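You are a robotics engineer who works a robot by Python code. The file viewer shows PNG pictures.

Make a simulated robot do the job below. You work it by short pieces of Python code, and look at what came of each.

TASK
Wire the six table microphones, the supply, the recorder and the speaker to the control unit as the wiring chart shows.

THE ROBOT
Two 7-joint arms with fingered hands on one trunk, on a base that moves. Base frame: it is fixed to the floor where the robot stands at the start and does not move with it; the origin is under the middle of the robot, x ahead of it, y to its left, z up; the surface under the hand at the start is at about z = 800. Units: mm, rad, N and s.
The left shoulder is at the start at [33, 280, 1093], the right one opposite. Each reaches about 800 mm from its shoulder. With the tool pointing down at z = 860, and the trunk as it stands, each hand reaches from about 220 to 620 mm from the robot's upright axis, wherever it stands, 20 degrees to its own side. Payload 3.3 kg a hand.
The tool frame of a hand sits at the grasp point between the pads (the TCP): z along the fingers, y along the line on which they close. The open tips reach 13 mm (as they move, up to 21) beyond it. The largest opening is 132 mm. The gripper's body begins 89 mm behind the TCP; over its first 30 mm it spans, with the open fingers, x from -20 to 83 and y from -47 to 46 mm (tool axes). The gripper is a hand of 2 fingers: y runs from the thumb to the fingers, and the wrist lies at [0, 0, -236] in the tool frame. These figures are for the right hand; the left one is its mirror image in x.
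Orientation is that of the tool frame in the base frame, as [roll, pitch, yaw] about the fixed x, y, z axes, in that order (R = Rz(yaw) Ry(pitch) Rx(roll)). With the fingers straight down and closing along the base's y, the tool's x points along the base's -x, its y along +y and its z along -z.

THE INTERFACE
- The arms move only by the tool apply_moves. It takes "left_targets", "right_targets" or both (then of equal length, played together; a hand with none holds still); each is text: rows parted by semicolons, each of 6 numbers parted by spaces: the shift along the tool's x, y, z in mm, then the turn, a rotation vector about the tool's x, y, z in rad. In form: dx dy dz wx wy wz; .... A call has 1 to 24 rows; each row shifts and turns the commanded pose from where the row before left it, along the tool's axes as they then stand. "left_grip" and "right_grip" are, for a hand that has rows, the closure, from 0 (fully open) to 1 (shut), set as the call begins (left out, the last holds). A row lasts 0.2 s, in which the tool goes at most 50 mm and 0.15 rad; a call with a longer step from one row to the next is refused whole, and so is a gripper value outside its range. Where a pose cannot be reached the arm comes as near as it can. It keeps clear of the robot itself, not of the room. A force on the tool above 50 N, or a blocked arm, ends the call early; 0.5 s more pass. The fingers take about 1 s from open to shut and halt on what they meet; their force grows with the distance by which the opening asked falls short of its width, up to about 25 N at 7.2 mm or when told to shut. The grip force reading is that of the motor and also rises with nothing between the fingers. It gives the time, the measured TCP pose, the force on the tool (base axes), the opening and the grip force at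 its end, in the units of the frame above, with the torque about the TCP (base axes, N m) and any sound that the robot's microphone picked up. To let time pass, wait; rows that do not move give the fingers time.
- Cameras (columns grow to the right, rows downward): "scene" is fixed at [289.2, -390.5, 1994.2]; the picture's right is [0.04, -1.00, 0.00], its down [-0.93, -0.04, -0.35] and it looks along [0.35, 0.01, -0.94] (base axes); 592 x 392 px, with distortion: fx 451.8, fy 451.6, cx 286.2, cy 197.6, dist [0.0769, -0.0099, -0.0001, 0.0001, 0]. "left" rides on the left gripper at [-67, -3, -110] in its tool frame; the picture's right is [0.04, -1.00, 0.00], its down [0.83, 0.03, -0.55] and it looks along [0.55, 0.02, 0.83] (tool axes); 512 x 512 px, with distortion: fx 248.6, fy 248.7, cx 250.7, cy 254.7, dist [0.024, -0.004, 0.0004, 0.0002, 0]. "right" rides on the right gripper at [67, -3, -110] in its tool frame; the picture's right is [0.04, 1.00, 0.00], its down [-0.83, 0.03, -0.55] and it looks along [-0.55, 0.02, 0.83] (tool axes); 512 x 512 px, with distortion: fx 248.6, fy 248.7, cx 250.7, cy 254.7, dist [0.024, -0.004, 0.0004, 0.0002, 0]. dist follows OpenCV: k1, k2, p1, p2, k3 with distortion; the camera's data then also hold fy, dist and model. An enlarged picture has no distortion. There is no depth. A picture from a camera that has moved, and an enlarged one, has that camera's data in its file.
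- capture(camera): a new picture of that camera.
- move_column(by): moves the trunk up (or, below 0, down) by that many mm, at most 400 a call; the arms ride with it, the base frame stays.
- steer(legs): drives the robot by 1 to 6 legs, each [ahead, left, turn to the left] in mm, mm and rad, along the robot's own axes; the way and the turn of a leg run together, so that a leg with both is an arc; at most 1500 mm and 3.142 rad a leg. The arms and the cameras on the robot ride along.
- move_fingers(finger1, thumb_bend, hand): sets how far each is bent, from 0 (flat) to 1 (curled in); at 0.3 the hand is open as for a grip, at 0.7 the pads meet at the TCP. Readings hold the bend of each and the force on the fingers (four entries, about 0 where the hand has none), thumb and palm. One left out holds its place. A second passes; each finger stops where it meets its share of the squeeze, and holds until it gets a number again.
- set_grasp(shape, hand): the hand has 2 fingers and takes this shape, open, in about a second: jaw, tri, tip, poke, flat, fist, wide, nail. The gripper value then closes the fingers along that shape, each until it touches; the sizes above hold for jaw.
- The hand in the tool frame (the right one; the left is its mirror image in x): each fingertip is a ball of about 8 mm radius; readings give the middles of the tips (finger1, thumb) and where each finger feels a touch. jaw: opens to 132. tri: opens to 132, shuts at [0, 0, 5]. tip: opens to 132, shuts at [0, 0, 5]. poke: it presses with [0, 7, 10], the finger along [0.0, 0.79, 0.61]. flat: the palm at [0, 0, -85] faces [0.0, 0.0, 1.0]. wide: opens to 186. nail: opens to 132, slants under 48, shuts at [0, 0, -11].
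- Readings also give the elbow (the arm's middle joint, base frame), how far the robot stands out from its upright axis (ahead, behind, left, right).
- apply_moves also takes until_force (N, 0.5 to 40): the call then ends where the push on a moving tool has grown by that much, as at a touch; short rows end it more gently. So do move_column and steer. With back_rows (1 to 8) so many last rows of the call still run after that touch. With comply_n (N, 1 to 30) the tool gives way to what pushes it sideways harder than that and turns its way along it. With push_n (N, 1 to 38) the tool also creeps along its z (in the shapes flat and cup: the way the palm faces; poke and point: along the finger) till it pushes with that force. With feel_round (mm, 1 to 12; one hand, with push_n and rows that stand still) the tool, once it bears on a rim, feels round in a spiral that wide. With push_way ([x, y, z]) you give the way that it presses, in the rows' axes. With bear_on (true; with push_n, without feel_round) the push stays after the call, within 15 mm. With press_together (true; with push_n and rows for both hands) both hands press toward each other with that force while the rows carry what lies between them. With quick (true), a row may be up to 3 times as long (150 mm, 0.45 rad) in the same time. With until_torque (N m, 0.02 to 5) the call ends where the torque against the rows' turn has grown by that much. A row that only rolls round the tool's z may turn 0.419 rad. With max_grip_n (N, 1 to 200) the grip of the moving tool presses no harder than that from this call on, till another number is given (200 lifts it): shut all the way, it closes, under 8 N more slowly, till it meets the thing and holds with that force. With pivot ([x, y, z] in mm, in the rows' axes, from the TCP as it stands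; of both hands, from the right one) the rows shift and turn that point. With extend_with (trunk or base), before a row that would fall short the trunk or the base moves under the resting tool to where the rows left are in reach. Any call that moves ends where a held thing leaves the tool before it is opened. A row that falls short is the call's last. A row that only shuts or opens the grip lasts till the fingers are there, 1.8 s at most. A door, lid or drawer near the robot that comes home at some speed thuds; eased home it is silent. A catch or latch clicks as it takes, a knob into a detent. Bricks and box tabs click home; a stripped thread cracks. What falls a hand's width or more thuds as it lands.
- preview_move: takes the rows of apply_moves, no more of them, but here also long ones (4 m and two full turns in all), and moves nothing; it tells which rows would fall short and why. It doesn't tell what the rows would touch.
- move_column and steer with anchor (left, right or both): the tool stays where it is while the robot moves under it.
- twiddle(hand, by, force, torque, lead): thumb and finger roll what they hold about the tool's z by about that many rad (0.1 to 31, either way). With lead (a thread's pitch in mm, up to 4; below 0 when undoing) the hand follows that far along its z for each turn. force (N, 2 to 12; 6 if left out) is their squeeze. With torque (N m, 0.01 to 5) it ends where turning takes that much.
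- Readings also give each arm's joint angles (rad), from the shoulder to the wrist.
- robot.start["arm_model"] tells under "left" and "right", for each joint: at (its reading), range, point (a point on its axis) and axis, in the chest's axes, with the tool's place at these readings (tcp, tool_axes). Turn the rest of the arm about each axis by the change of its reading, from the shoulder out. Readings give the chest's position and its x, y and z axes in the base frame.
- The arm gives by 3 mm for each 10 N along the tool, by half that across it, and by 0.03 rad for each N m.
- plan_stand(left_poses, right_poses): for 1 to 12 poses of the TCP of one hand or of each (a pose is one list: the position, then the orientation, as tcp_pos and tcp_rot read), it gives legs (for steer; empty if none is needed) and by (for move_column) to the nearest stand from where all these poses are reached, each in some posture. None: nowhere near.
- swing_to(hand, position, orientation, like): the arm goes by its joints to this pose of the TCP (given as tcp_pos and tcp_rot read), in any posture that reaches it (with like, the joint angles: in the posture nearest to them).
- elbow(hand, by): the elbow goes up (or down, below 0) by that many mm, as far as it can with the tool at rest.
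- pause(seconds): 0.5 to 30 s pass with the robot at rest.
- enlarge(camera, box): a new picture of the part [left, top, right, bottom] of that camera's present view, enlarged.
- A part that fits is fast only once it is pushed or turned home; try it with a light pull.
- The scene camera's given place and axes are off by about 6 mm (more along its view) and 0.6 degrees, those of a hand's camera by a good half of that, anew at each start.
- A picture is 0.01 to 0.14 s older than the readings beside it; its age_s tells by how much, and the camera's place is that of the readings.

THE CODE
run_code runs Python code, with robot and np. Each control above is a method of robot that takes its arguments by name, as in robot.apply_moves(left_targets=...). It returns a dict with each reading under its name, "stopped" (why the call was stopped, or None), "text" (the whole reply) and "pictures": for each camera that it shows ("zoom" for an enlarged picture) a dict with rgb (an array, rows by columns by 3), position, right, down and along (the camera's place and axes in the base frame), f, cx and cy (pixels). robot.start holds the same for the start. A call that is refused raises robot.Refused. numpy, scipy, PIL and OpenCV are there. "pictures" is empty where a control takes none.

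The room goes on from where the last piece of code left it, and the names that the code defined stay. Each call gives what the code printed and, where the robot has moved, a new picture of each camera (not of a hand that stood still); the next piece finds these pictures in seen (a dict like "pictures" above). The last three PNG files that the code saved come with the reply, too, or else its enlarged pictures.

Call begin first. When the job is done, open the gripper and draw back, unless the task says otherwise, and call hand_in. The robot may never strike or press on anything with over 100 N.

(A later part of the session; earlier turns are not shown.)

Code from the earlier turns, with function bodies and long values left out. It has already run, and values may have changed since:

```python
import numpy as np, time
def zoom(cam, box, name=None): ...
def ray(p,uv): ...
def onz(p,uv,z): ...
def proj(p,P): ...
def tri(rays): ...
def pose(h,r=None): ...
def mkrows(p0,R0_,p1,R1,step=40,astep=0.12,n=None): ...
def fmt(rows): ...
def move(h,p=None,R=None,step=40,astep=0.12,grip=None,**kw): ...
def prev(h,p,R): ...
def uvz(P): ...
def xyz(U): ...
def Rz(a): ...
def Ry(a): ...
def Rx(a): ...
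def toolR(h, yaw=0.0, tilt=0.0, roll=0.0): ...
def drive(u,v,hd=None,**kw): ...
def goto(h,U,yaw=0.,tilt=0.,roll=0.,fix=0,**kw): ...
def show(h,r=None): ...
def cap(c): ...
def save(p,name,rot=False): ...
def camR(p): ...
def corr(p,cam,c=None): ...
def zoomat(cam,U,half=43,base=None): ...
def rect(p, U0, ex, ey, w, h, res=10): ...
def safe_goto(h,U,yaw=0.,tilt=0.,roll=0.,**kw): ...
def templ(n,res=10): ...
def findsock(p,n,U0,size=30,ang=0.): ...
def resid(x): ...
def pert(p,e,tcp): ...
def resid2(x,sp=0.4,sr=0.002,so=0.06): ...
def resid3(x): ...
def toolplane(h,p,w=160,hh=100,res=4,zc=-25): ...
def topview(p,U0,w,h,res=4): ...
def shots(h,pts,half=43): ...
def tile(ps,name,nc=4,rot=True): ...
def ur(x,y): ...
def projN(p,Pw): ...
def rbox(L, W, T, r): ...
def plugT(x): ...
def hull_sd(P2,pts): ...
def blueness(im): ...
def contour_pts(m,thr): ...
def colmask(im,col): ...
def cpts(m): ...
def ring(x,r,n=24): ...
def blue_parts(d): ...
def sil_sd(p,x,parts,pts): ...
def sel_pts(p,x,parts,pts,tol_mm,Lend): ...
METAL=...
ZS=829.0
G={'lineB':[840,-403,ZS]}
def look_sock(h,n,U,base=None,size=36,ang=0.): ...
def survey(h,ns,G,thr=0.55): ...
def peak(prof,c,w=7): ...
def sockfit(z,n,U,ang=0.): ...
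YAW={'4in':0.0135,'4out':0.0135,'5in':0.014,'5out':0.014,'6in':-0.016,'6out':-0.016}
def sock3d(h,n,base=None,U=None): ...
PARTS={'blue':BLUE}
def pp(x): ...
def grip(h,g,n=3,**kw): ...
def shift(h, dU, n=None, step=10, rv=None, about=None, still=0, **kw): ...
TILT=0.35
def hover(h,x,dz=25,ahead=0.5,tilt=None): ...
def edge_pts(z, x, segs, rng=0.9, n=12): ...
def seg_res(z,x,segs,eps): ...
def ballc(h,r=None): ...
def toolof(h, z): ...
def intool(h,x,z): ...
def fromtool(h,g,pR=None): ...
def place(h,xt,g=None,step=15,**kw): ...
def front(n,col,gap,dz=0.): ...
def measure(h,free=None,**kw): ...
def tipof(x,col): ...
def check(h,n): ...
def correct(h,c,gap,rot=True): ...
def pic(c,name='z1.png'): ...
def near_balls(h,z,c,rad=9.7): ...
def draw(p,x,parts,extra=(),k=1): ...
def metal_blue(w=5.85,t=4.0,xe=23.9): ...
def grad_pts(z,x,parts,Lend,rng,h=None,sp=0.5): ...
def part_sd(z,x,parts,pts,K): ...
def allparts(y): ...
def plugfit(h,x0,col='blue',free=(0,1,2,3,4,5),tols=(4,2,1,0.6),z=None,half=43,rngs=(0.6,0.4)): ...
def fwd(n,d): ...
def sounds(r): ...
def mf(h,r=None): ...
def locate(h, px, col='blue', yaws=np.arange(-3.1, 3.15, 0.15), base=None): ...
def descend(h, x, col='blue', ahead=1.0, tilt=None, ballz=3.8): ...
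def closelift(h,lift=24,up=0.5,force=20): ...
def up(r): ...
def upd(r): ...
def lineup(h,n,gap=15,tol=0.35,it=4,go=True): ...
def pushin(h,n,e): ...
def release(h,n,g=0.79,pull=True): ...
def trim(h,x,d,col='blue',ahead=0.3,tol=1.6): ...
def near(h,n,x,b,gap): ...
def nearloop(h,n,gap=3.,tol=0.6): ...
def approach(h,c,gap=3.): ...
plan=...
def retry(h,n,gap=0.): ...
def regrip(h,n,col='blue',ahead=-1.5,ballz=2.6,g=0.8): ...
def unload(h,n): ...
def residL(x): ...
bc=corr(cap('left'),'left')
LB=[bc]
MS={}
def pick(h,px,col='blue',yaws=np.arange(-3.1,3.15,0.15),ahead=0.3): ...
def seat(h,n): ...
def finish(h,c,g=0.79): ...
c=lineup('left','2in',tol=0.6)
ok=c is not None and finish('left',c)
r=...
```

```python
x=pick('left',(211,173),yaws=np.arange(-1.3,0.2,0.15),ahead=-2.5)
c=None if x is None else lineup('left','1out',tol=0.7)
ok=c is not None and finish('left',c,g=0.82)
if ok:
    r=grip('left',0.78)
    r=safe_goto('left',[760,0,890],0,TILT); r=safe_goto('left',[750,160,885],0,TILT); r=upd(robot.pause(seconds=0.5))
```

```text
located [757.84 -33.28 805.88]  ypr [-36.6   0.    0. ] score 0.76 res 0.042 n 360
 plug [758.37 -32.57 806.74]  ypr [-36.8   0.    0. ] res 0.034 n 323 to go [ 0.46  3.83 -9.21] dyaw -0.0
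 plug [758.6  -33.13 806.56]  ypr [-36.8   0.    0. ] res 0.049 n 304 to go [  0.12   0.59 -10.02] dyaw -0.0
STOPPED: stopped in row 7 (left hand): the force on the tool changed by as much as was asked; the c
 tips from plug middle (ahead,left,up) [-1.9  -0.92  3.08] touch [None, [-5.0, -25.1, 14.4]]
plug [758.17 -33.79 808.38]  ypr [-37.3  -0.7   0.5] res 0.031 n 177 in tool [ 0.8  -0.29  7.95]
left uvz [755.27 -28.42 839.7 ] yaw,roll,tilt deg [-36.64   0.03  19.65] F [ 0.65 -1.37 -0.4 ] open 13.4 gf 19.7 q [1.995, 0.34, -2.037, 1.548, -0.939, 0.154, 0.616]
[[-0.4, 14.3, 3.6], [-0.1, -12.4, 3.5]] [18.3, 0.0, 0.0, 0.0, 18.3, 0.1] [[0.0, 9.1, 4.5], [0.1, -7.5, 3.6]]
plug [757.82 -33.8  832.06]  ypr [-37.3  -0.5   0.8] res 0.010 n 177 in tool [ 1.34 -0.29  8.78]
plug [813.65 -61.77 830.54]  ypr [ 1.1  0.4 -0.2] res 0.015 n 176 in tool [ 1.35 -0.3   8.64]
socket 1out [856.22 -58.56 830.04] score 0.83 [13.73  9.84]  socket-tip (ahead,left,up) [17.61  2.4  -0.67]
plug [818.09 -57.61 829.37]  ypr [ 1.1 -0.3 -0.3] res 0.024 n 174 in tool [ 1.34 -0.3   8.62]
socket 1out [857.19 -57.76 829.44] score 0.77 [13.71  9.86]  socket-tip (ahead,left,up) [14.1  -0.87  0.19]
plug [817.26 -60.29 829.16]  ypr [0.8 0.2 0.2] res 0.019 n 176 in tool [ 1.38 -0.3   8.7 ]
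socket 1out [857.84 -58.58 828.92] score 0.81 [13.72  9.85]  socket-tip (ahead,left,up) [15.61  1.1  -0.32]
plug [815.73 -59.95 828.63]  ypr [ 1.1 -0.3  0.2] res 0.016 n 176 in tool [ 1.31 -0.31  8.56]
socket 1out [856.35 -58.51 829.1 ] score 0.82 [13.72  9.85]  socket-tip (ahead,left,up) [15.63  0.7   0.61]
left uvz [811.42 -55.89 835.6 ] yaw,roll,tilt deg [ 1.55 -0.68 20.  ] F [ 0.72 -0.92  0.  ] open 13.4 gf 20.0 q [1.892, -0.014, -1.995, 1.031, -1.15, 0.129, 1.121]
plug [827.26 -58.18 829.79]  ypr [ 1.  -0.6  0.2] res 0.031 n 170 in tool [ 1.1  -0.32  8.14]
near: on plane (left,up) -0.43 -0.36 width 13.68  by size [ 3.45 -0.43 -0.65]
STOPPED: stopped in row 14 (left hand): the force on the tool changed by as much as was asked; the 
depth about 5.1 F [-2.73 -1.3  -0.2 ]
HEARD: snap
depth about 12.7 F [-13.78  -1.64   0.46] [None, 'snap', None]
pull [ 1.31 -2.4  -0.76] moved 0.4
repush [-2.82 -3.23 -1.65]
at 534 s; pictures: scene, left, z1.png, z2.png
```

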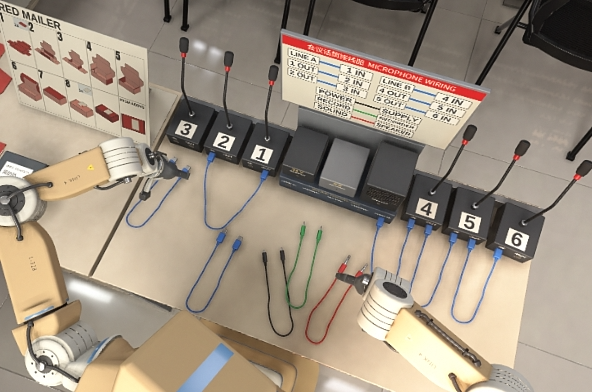

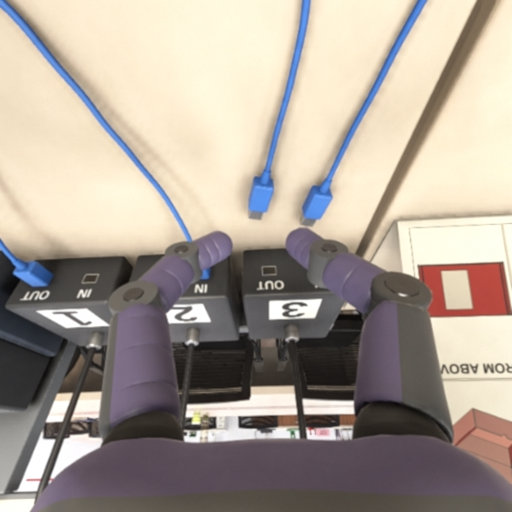

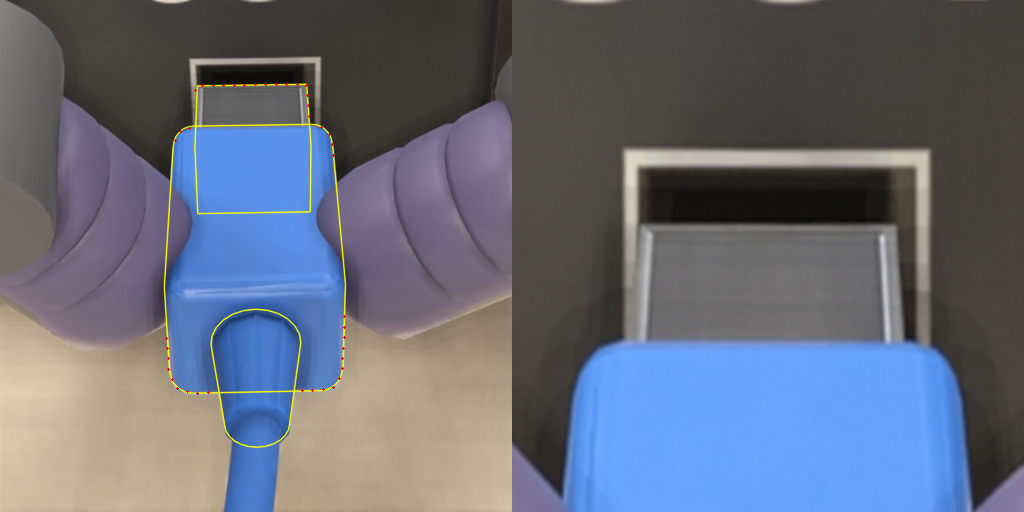

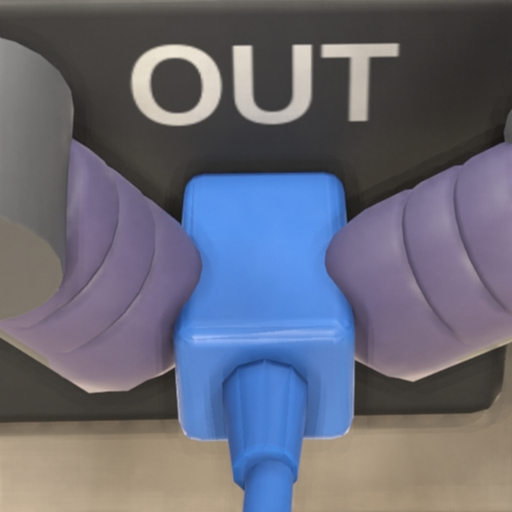

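```python
bc=corr(cap('left'),'left'); P1,e1=tri([ray(bc,(397,222)),ray(LB[0],(464,210))]); print('sign corner',uvz(P1),e1)
# the sign's right edge, as seen in this picture
for uv in [(397,222),(404,272),(412,380)]:
    o,d_=ray(bc,uv); o=uvz(o); d_=uvz(d_); print(o+d_*(uvz(P1)[1]-o[1])/d_[1])
x=pick('left',(317,201),yaws=np.arange(-0.8,0.5,0.15),ahead=-1.5)
c=None if x is None else lineup('left','3in',tol=0.7)
```

```text
sign corner [819.51 294.06 799.85] [np.float64(0.7071663600304192), np.float64(0.7071663600304507)]
[819.83 294.06 800.51]
[841.25 294.06 842.98]
[894.61 294.06 922.59]
located [786.07 211.39 806.5 ]  ypr [-13.1   0.    0. ] score 0.83 res 0.016 n 364
 plug [786.22 210.99 805.85]  ypr [-13.2   0.    0. ] res 0.033 n 345 to go [ -1.41   1.63 -11.46] dyaw 0.1
 plug [785.9  213.4  806.21]  ypr [-13.2   0.    0. ] res 0.035 n 327 to go [  1.07  -0.31 -11.9 ] dyaw 0.1
STOPPED: stopped in row 9 (left hand): the force on the tool changed by as much as was asked; the c
 tips from plug middle (ahead,left,up) [-1.25  0.68  3.42] touch [None, [-5.3, -25.7, 14.6]]
plug [786.07 213.71 808.38]  ypr [-13.3  -0.8  -0.4] res 0.027 n 167 in tool [ 0.77 -1.89  7.9 ]
left uvz [781.85 215.03 839.4 ] yaw,roll,tilt deg [-13.08  -0.25  20.05] F [-0.84  0.99  0.3 ] open 12.9 gf 19.8 q [2.0, 0.794, -2.084, 1.398, -1.031, 0.164, 0.41]
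[[-0.1, 11.8, 4.1], [-0.3, -13.7, 4.1]] [18.4, 0.1, 0.0, 0.0, 18.4, 0.0] [[-0.6, 7.2, 3.1], [0.0, -9.0, 4.6]]
plug [785.51 214.46 832.74]  ypr [-13.4  -0.1  -0.4] res 0.014 n 150 in tool [ 1.22 -1.9   8.61]
plug [810.45 214.61 830.07]  ypr [ 0.6 -0.  -0.1] res 0.017 n 170 in tool [ 1.3  -1.9   8.72]
socket 3in [852.64 218.52 829.39] score 0.80 [13.73  9.84]  socket-tip (ahead,left,up) [17.26  3.34 -0.68]
plug [812.66 219.12 827.69]  ypr [ 1.  -0.2 -0.1] res 0.017 n 170 in tool [ 1.31 -1.9   8.7 ]
socket 3in [852.25 219.   828.54] score 0.80 [13.73  9.84]  socket-tip (ahead,left,up) [14.59 -0.84  0.93]
plug [812.05 218.81 830.76]  ypr [1.  0.7 0.2] res 0.015 n 170 in tool [ 1.41 -1.9   8.85]
socket 3in [853.13 219.05 829.04] score 0.63 [13.83  9.74]  socket-tip (ahead,left,up) [16.09 -0.5  -2.04]
plug [813.67 218.7  827.98]  ypr [ 1.  -0.2 -0.2] res 0.017 n 170 in tool [ 1.32 -1.91  8.74]
socket 3in [853.24 219.87 829.73] score 0.79 [13.72  9.85]  socket-tip (ahead,left,up) [14.59  0.48  1.86]
plug [814.59 219.61 829.65]  ypr [1.2 1.2 0.1] res 0.015 n 175 in tool [ 1.51 -1.81  8.93]
socket 3in [853.27 220.73 830.17] score 0.76 [13.72  9.86]  socket-tip (ahead,left,up) [13.7   0.35  0.  ]
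left uvz [809.28 218.94 837.4 ] yaw,roll,tilt deg [ 1.3  -0.09 20.05] F [ 0.18 -0.57  0.3 ] open 12.8 gf 20.0 q [1.943, 0.675, -2.053, 1.237, -1.077, 0.122, 0.62]
at 551 s; pictures: scene, left, z1.png
```

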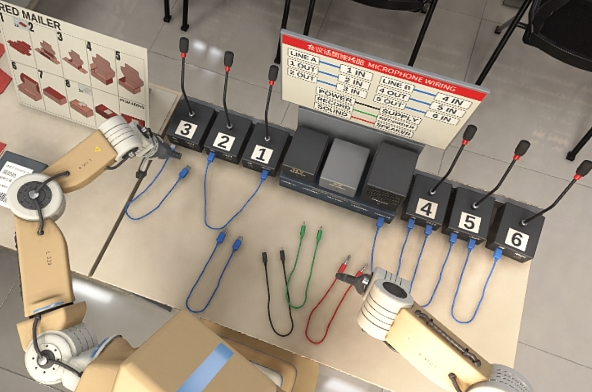

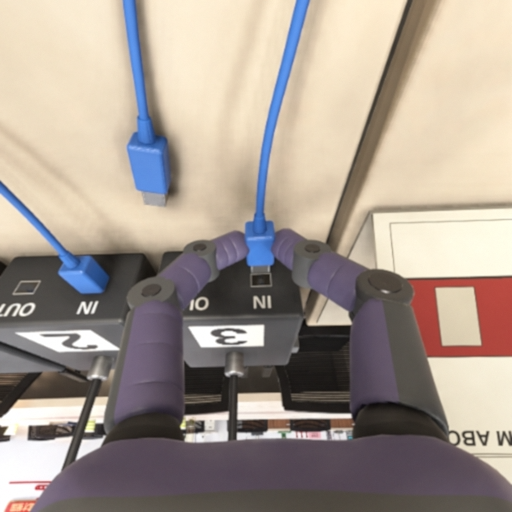

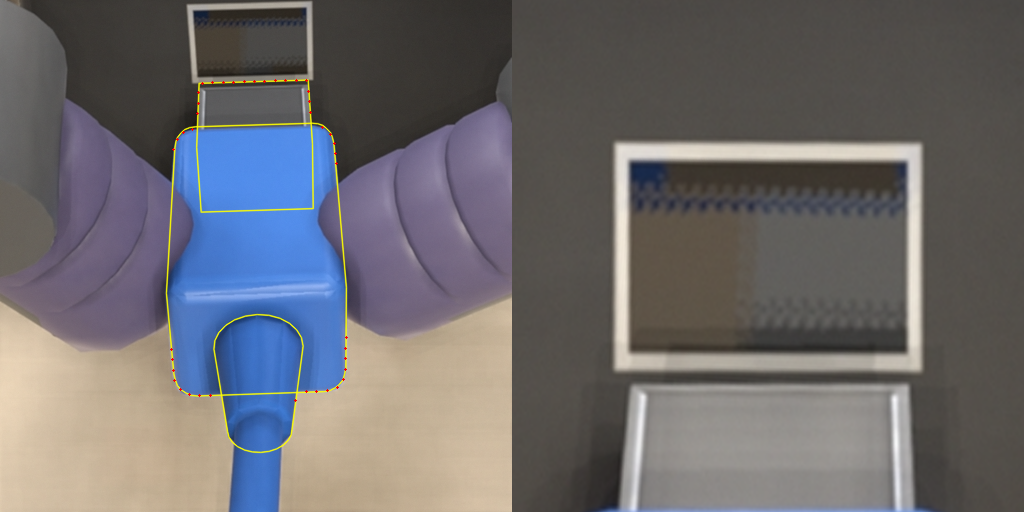

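```python
ok=finish('left',c,g=0.82)
if ok:
    r=safe_goto('left',[770,170,880],0,TILT); r=grip('left',0.78); r=upd(robot.pause(seconds=0.5))
```

```text
plug [824.54 219.98 828.69]  ypr [ 1.1 -0.3  0.1] res 0.015 n 168 in tool [ 1.23 -1.82  8.57]
near: on plane (left,up) -0.74 -0.15 width 13.75  by size [ 2.67 -0.75  0.06]
plug [824.85 218.06 829.74]  ypr [ 1.1 -0.2  0.2] res 0.018 n 165 in tool [ 1.22 -1.81  8.57]
near: on plane (left,up) 0.45 -0.49 width 13.73  by size [ 2.86  0.44 -0.4 ]
STOPPED: stopped in row 15 (left hand): the force on the tool changed by as much as was asked; the 
depth about 5.5 F [-2.17  1.19 -0.9 ]
STOPPED: stopped in row 17 (left hand): the force on the tool changed by as much as was asked; the 
HEARD: snap
depth about 13.3 F [-5.43  1.34  1.53] [None, 'snap', None]
STOPPED: stopped in row 6 (left hand): the force on the tool changed by as much as was asked; the c
seat [-4.71  0.18  0.61] [18.1, 0.0, 0.1, 0.1, 19.2, 0.0]
pull [2.11 1.79 1.16] moved -0.3
repush [-3.9  -0.43 -0.47]
at 573 s; pictures: scene, left, z1.png, z2.png
```

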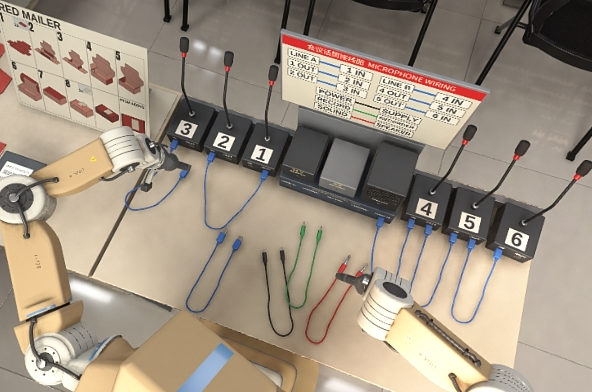

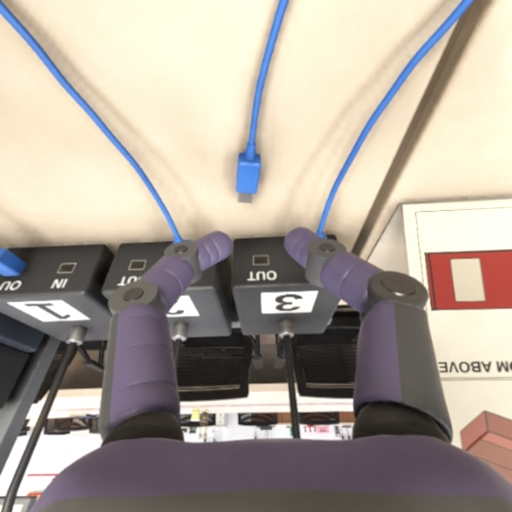

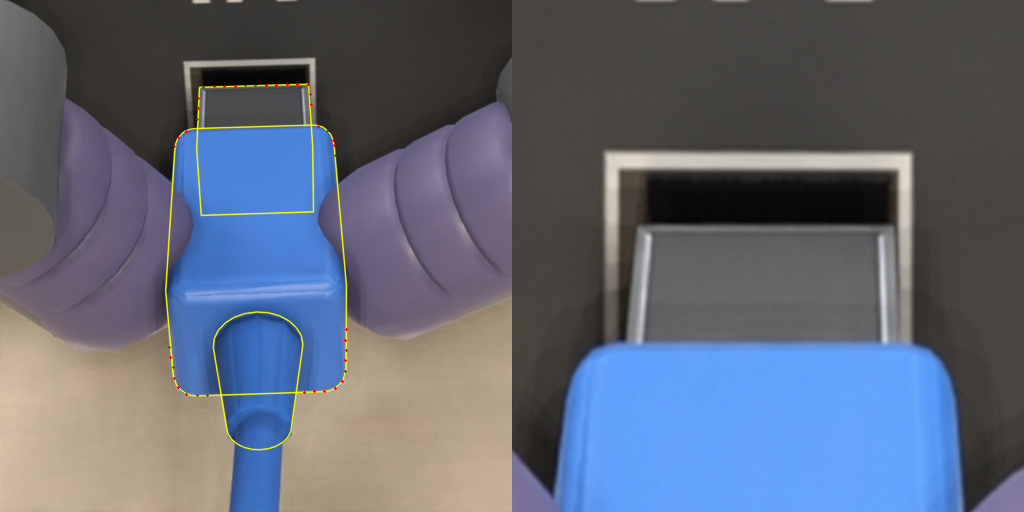

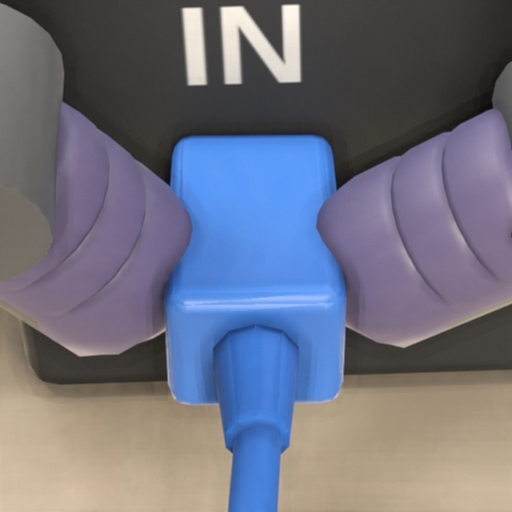

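```python
x=pick('left',(248,172),yaws=np.arange(-0.8,0.5,0.15),ahead=-1)
c=None
if x is not None:
    r=place('left',[780,160,858,0,0,0]); r=place('left',[800,56,858,0.02,0,0])
    c=lineup('left','2out',gap=18,tol=0.7)
ok=c is not None and finish('left',c)
if ok:
    r=safe_goto('left',[740,20,890],0,TILT); r=safe_goto('left',[640,-30,875],0,TILT); r=upd(robot.pause(seconds=0.5))
```

```text
located [777.7  162.22 805.63]  ypr [-8.8  0.   0. ] score 0.77 res 0.036 n 300
 plug [777.   164.62 806.95]  ypr [-8.8  0.   0. ] res 0.041 n 342 to go [-3.16  3.91 -7.98] dyaw 0.2
 plug [775.9  163.55 807.03]  ypr [-8.8  0.   0. ] res 0.038 n 327 to go [  1.21   0.5  -11.56] dyaw 0.2
STOPPED: stopped in row 9 (left hand): the force on the tool changed by as much as was asked; the c
 tips from plug middle (ahead,left,up) [-1.33  1.27  3.28] touch None
plug [775.26 164.72 809.29]  ypr [-8.6 -1.7  1.2] res 0.016 n 168 in tool [0.38 0.35 7.92]
left uvz [772.76 166.38 838.9 ] yaw,roll,tilt deg [-8.96  0.19 20.  ] F [0.45 0.88 0.2 ] open 11.9 gf 20.1 q [1.963, 0.74, -1.974, 1.527, -1.115, 0.04, 0.641]
[[0.1, 14.1, 6.2], [0.1, -12.8, 3.8]] [17.9, 0.0, 0.0, 0.0, 17.9, 0.1] [[-0.6, 9.4, 5.0], [0.1, -6.0, 4.0]]
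plug [777.78 163.34 832.2 ]  ypr [-8.4  0.1  1.4] res 0.025 n 164 in tool [1.18 0.36 9.15]
plug [808.64  55.94 829.14]  ypr [ 0.9 -0.  -0.4] res 0.013 n 177 in tool [1.07 0.21 8.9 ]
socket 2out [855.22  57.43 828.96] score 0.83 [13.72  9.85]  socket-tip (ahead,left,up) [21.59  0.72 -0.17]
plug [812.61  55.8  828.8 ]  ypr [ 0.8 -0.4 -0.4] res 0.011 n 175 in tool [0.88 0.18 8.54]
socket 2out [855.98  56.38 828.69] score 0.83 [13.71  9.86]  socket-tip (ahead,left,up) [18.38 -0.09  0.05]
left uvz [808.12  56.85 836.2 ] yaw,roll,tilt deg [ 0.72 -1.38 20.12] F [ 0.38  0.12 -0.4 ] open 11.7 gf 20.5 q [1.897, 0.37, -1.923, 1.297, -1.161, 0.03, 0.96]
plug [825.64  55.43 829.87]  ypr [ 0.7 -0.3 -0.7] res 0.015 n 174 in tool [0.76 0.16 8.33]
near: on plane (left,up) 0.86 1.05 width 13.51  by size [ 5.13  0.83 -0.31]
plug [825.68  55.59 830.01]  ypr [ 0.7 -0.4 -0.6] res 0.017 n 176 in tool [0.74 0.17 8.29]
near: on plane (left,up) 0.73 0.98 width 13.51  by size [ 5.18  0.7  -0.41]
plug [826.59  55.96 829.7 ]  ypr [ 0.6 -0.3 -0.7] res 0.018 n 172 in tool [0.74 0.17 8.28]
near: on plane (left,up) 0.11 0.65 width 13.56  by size [ 4.68  0.07 -0.42]
STOPPED: stopped in row 16 (left hand): the force on the tool changed by as much as was asked; the 
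depth about 7.1 F [-1.52 -0.49 -0.5 ]
HEARD: snap
depth about 13.0 F [-14.04  -0.11   1.21] [None, 'snap', None]
pull [ 1.28 -1.93  0.15] moved -1.0
repush [-5.28 -2.53 -0.34]
at 614 s; pictures: scene, left, z1.png, z2.png
```

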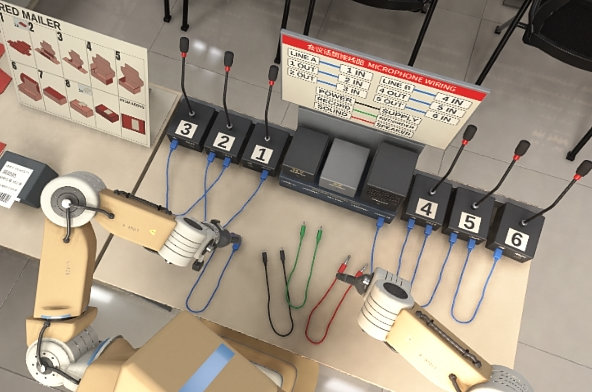

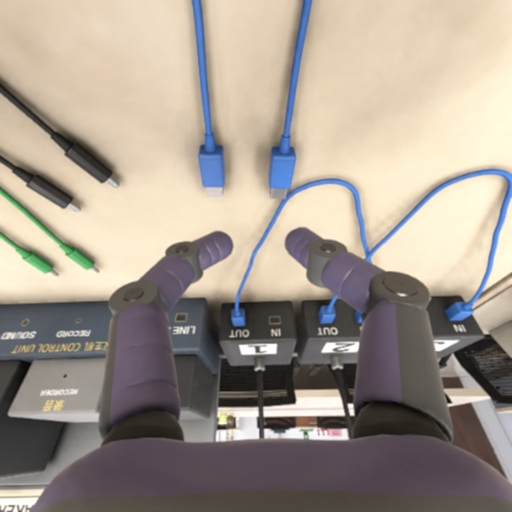

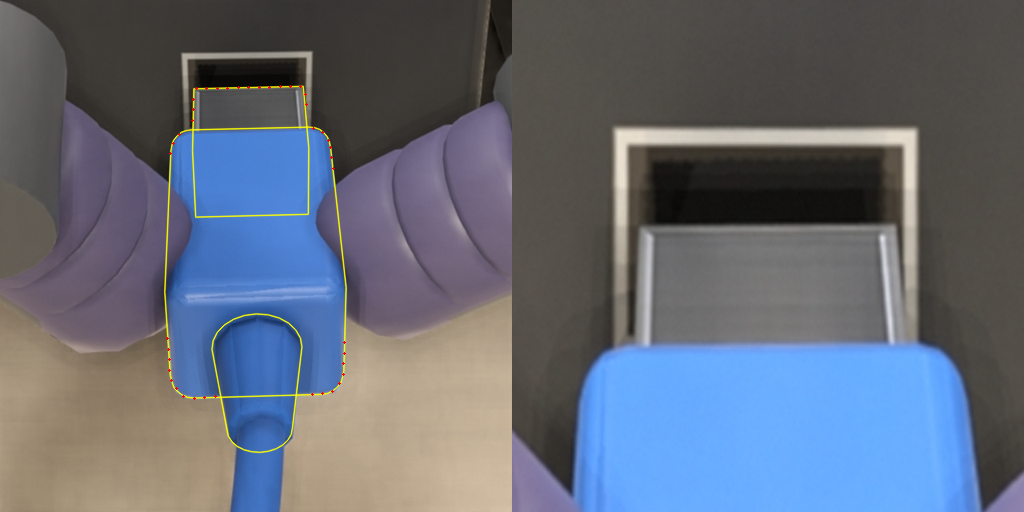

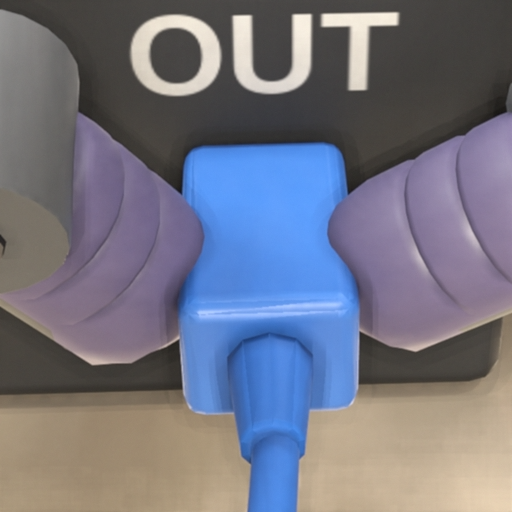

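```python
x=pick('left',(282,165),yaws=np.arange(-0.6,0.6,0.15),ahead=-1)
c=None
if x is not None:
    r=place('left',[700,-10,840,0,0,0]); r=place('left',[760,-10,845,0,0,0]); r=upd(robot.pause(seconds=0.5)); save(zoom('scene',[150,140,330,320]),'z2.png')
    c=lineup('left','1in',gap=18,tol=0.7); save(zoom('scene',[150,140,330,320]),'z3.png')
```

```text
located [638.43 -11.18 806.11]  ypr [-4.3  0.   0. ] score 0.76 res 0.043 n 373
 plug [637.47 -11.81 806.2 ]  ypr [-4.1  0.   0. ] res 0.037 n 337 to go [-3.03  1.63 -8.91] dyaw 0.3
 plug [637.61 -11.04 806.91]  ypr [-4.2  0.   0. ] res 0.056 n 327 to go [-1.07  0.37 -9.99] dyaw -0.3
STOPPED: stopped in row 5 (left hand): the force on the tool changed by as much as was asked; the c
 tips from plug middle (ahead,left,up) [-0.85 -0.86  3.83] touch [[-5.0, 21.0, 13.9], [-4.3, -24.7, 14.1]]
plug [636.18 -11.66 808.57]  ypr [-3.7 -0.9  1.6] res 0.027 n 175 in tool [-1.11 -0.22  6.91]
left uvz [634.34 -10.61 840.5 ] yaw,roll,tilt deg [-4.36  0.09 20.23] F [ 0.44 -0.07  0.4 ] open 13.3 gf 19.9 q [2.098, 0.33, -1.953, 2.189, -1.203, -0.12, 1.74]
[[0.1, 14.0, 4.4], [0.5, -12.4, 3.2]] [17.3, 0.1, 0.0, 0.0, 17.4, 0.0] [[-0.3, 9.1, 3.7], [-0.4, -6.9, 3.9]]
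plug [638.1  -12.38 831.91]  ypr [-3.9 -0.1  1.1] res 0.019 n 177 in tool [-0.46 -0.2   7.97]
plug [811.91 -10.78 829.49]  ypr [ 1.1  0.1 -0.1] res 0.019 n 177 in tool [-0.39 -0.2   8.08]
socket 1in [857.2   -9.46 830.28] score 0.82 [13.72  9.86]  socket-tip (ahead,left,up) [20.31  0.49  0.75]
plug [812.47 -10.5  828.85]  ypr [ 1.  -0.2  0.4] res 0.018 n 179 in tool [-0.4  -0.41  8.04]
socket 1in [856.7   -9.51 829.47] score 0.82 [13.72  9.86]  socket-tip (ahead,left,up) [19.24  0.22  0.7 ]
left uvz [809.65  -9.07 834.9 ] yaw,roll,tilt deg [ 0.46 -0.68 20.05] F [ 0.18 -0.57 -0.1 ] open 13.3 gf 20.3 q [1.948, 0.145, -2.068, 1.22, -1.07, 0.131, 1.127]
at 629 s; pictures: scene, left, z2.png, z1.png, z3.png
```

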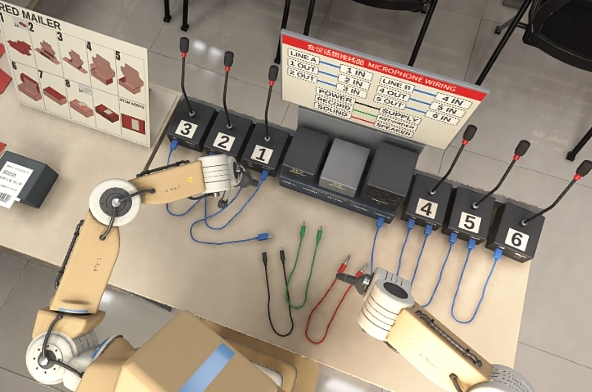

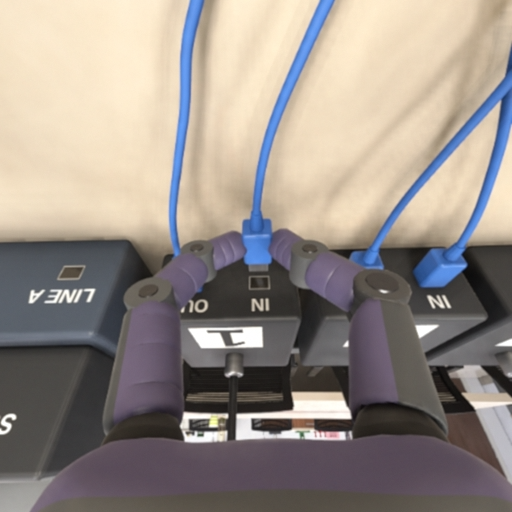

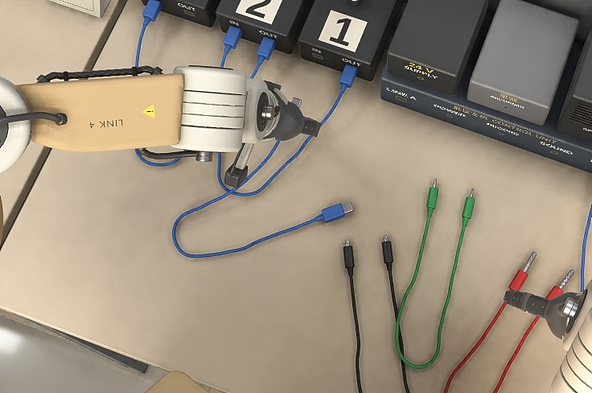

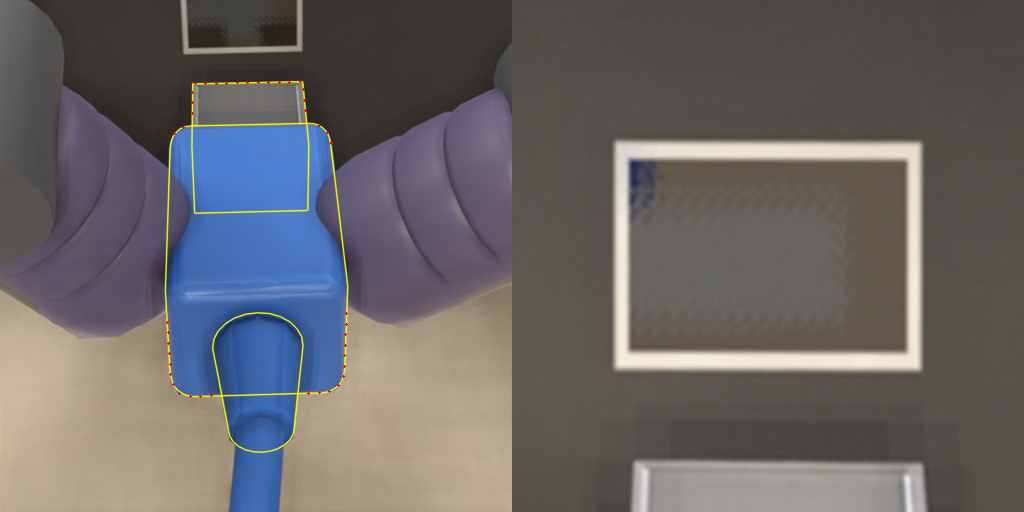

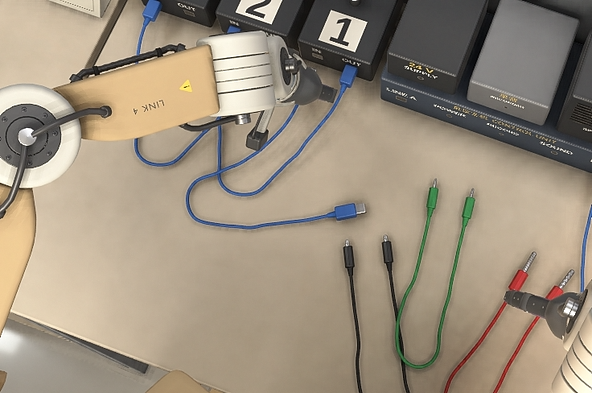

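```python
ok=finish('left',c,g=0.8)
if ok:
    r=safe_goto('left',[740,-60,895],-0.5,TILT); r=grip('left',0.78); r=safe_goto('left',[680,-115,875],-1.15,TILT); r=upd(robot.pause(seconds=0.5)); show('left')
```

```text
plug [829.29  -9.26 830.05]  ypr [ 0.8 -0.4  0.1] res 0.023 n 178 in tool [-0.65 -0.44  7.55]
near: on plane (left,up) 0.1 -0.36 width 13.64  by size [ 3.77  0.09 -0.86]
plug [827.99  -9.62 830.48]  ypr [ 0.9 -0.5  0.3] res 0.023 n 180 in tool [-0.66 -0.44  7.5 ]
near: on plane (left,up) -1.15 -0.58 width 13.74  by size [ 2.79 -1.14 -0.44]
plug [830.05  -9.88 829.04]  ypr [ 0.8 -0.4  0.1] res 0.028 n 171 in tool [-0.7  -0.44  7.44]
near: on plane (left,up) 0.43 0.02 width 13.73  by size [2.92 0.43 0.08]
STOPPED: stopped in row 14 (left hand): the force on the tool changed by as much as was asked; the 
depth about 5.8 F [-2.97  0.41  0.3 ]
HEARD: snap
depth about 13.2 F [-14.3    0.76   0.33] [None, 'snap', None]
pull [ 3.11 -0.81 -0.6 ] moved -3.0
repush [-2.97 -1.9  -1.36]
left uvz [ 680.73 -114.9   877.6 ] yaw,roll,tilt deg [-65.81  -0.3   19.88] F [ 0.16 -0.16  0.7 ] open 30.3 gf 0.1 q [2.1, 0.248, -1.965, 1.695, -0.89, 0.298, 0.396]
at 657 s; pictures: scene, left, z1.png, z2.png
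```

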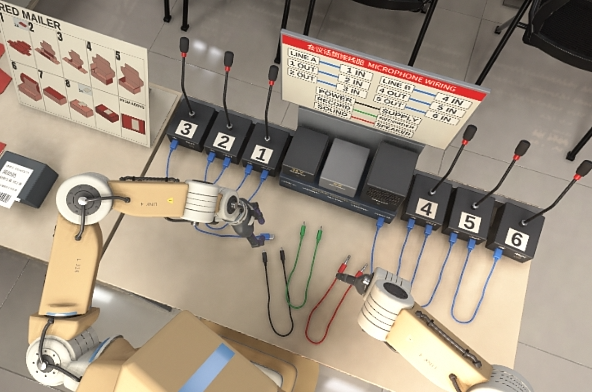

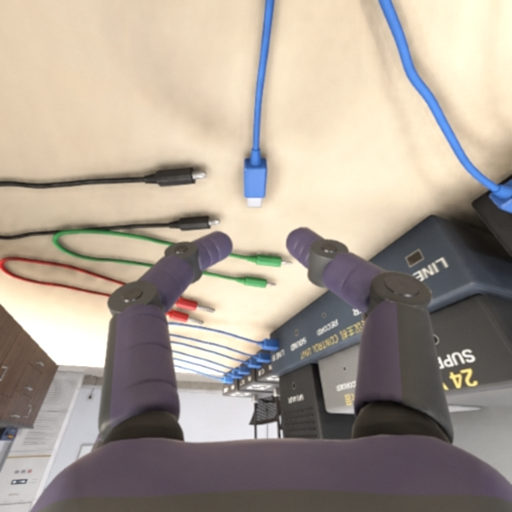

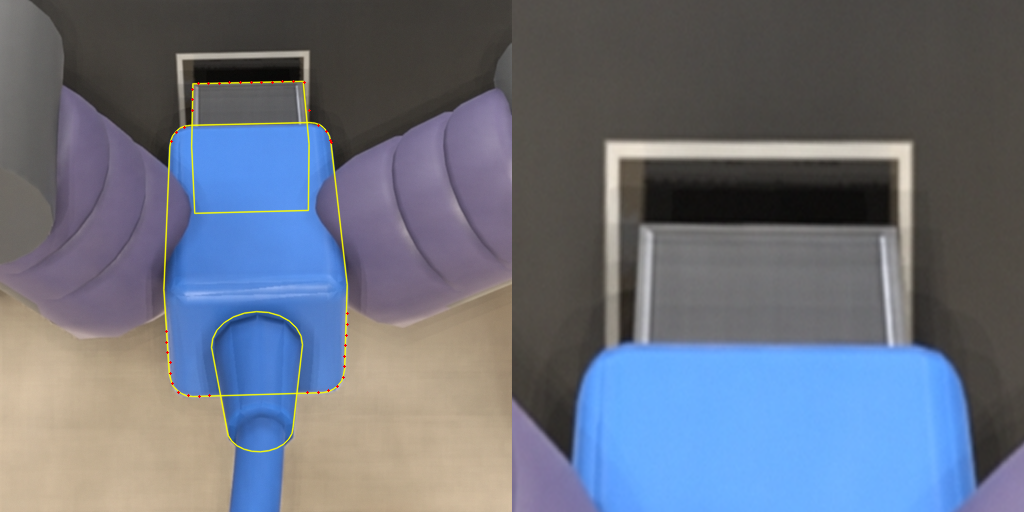

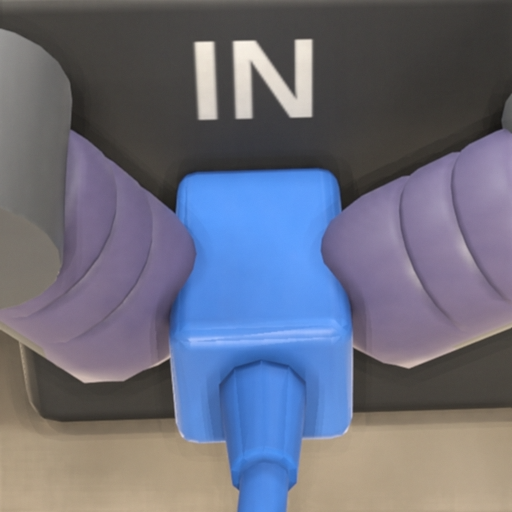

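```python
x,z=locate('left',(255,178),yaws=np.arange(-1.6,-0.7,0.15))
r=safe_goto('left',[670,-40,900],-1.15,TILT)
r=drive(240,-265)
r=safe_goto('left',[680,-115,875],-1.15,TILT); r=upd(robot.pause(seconds=0.5))
x=pick('left',np.r_[x[:2],809],yaws=np.arange(-1.6,-0.7,0.15),ahead=-1)
c=None
if x is not None:
    r=place('left',[735,-125,835,-0.5,0,0])
    c=lineup('left','lineA',gap=18,tol=0.7)
ok=c is not None and finish('left',c)
```

```text
located [ 683.42 -122.63  806.4 ]  ypr [-68.7   0.    0. ] score 0.74 res 0.024 n 353
robot at [ 234.71 -268.05] -0.31
located [ 683.47 -121.99  805.92]  ypr [-68.9   0.    0. ] score 0.77 res 0.016 n 321
 plug [ 684.13 -122.38  806.14]  ypr [-68.8   0.    0. ] res 0.033 n 332 to go [-0.91  2.02 -9.64] dyaw -0.1
 plug [ 682.87 -121.98  806.36]  ypr [-68.9   0.    0. ] res 0.044 n 314 to go [ -0.5    0.66 -11.11] dyaw -0.1
STOPPED: stopped in row 8 (left hand): the force on the tool changed by as much as was asked; the c
 tips from plug middle (ahead,left,up) [ 0.64 -1.11  3.05] touch [None, [-5.8, -26.4, 14.6]]
STOPPED: stopped in row 9 (left hand): the force on the tool changed by as much as was asked; the c
 tips from plug middle (ahead,left,up) [-2.34 -1.03  3.38]
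plug [ 683.66 -120.66  807.91]  ypr [-69.2  -0.7   0.2] res 0.028 n 174 in tool [ 0.11 -0.62  7.58]
left uvz [ 681.39 -118.89  839.9 ] yaw,roll,tilt deg [-69.26  -0.03  20.05] F [-0.1  -0.03  1.1 ] open 12.7 gf 9.3 q [2.03, 0.525, -2.028, 1.799, -0.887, 0.243, 0.12]
[[-0.5, 13.3, 5.1], [-0.6, -13.8, 4.5]] [7.9, 0.0, 0.1, 0.1, 8.0, 0.0] [[0.2, 8.6, 4.9], [0.0, -8.5, 4.1]]
plug [ 682.72 -123.08  831.55]  ypr [-69.3   0.   -0.1] res 0.009 n 167 in tool [ 0.62 -0.71  8.69]
plug [ 794.23 -131.71  828.99]  ypr [0.1 0.2 0.2] res 0.015 n 182 in tool [ 0.64 -0.72  8.67]
socket lineA [ 839.28 -133.05  829.18] score 0.80 [13.72  9.86]  socket-tip (ahead,left,up) [20.05 -1.39  0.08]
plug [ 796.3  -132.62  827.98]  ypr [0.  0.2 0.2] res 0.020 n 182 in tool [ 0.65 -0.72  8.68]
socket lineA [ 839.28 -132.41  827.69] score 0.81 [13.72  9.85]  socket-tip (ahead,left,up) [17.98  0.2  -0.39]
left uvz [ 792.55 -132.18  837.2 ] yaw,roll,tilt deg [ 0.36  0.14 20.17] F [-0.34  1.05 -0.2 ] open 12.7 gf 9.0 q [1.923, 0.103, -1.967, 1.237, -1.171, 0.061, 1.162]
plug [ 810.86 -132.41  829.54]  ypr [-0.1 -0.6  0.1] res 0.027 n 172 in tool [ 0.34 -0.75  8.04]
near: on plane (left,up) 0.16 -0.05 width 13.73  by size [ 2.94  0.16 -0.  ]
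STOPPED: stopped in row 13 (left hand): the force on the tool changed by as much as was asked; the 
depth about 7.6 F [-3.09  0.79 -0.5 ]
HEARD: snap
depth about 14.1 F [-10.08   2.     0.71] [None, 'snap', None]
pull [ 1.34  0.62 -0.37] moved -1.4
repush [-2.66  0.45 -1.59]
at 698 s; pictures: scene, right, left, z1.png, z2.png
```

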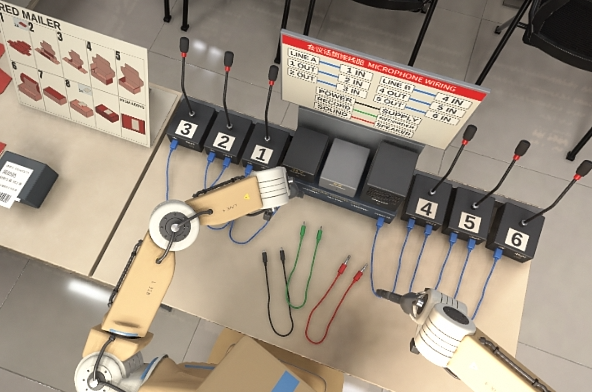

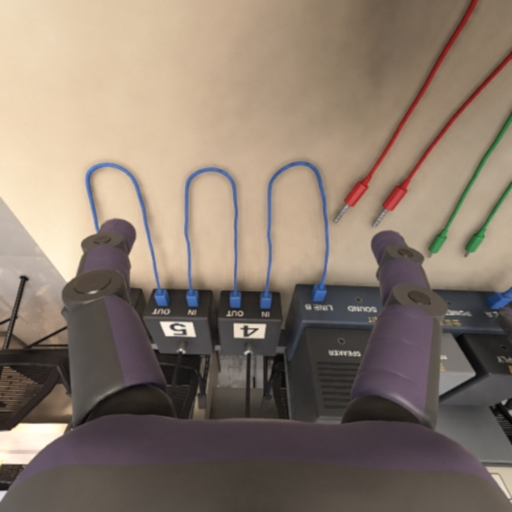

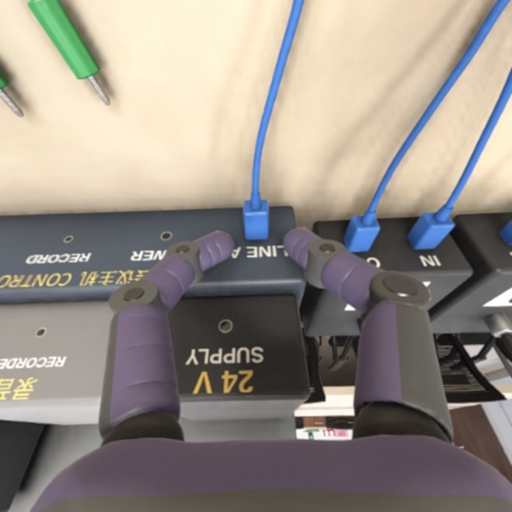

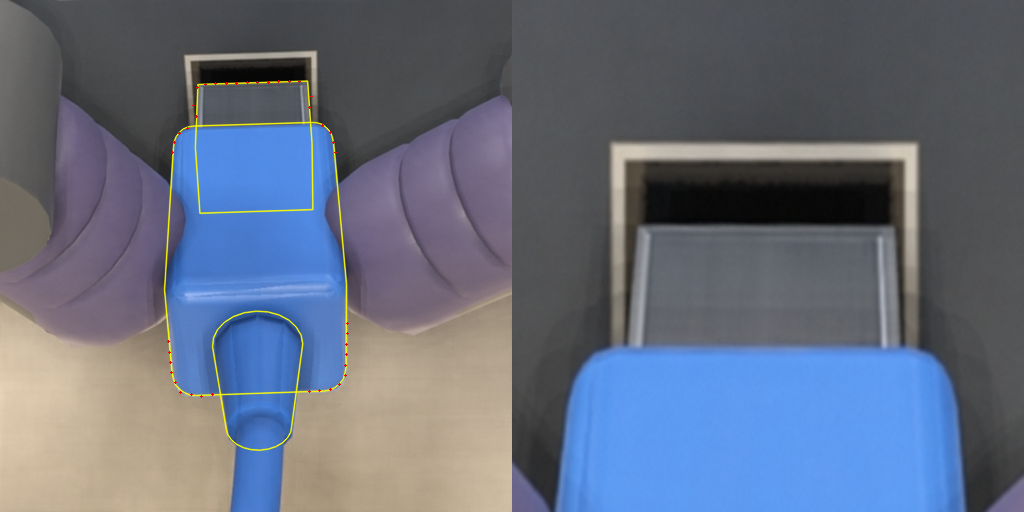

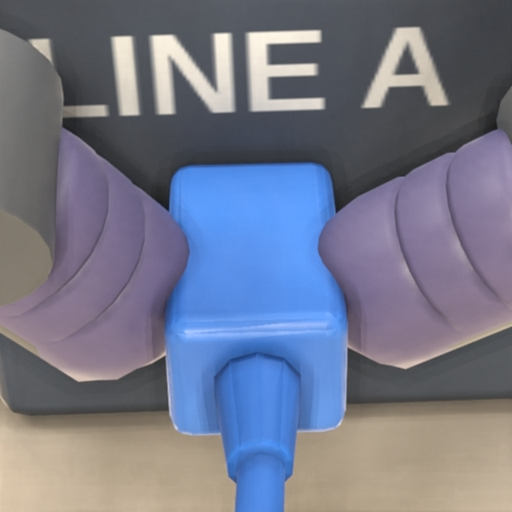

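```python
r=shift('left',[-30,0,30],step=20); r=grip('left',0.0)
ims=[]
for v,ns_ in ((-60,('lineA','1out','1in')),(110,('2out','2in','3in'))):
    r=safe_goto('left',[780,v,935],0,0.15)
    if r is None: continue
    r=upd(robot.pause(seconds=0.5)); b=cap('left')
    for n in ns_: ims.append(zoomat('left',np.array(G[n])-[8,0,0],43,base=b))
tile(ims,'z1.png',3)
r=safe_goto('left',[680,-60,930],0,0.2)
r=drive(238,-400)
r=safe_goto('left',[660,-260,930],0,0.0); r=upd(robot.pause(seconds=0.5))
save(plan('left',[670,-260,805],400,300,2.5),'z2.png')
```

```text
robot at [ 243.12 -402.15] -0.307
at 711 s; pictures: scene, right, left, z1.png, z2.png
```

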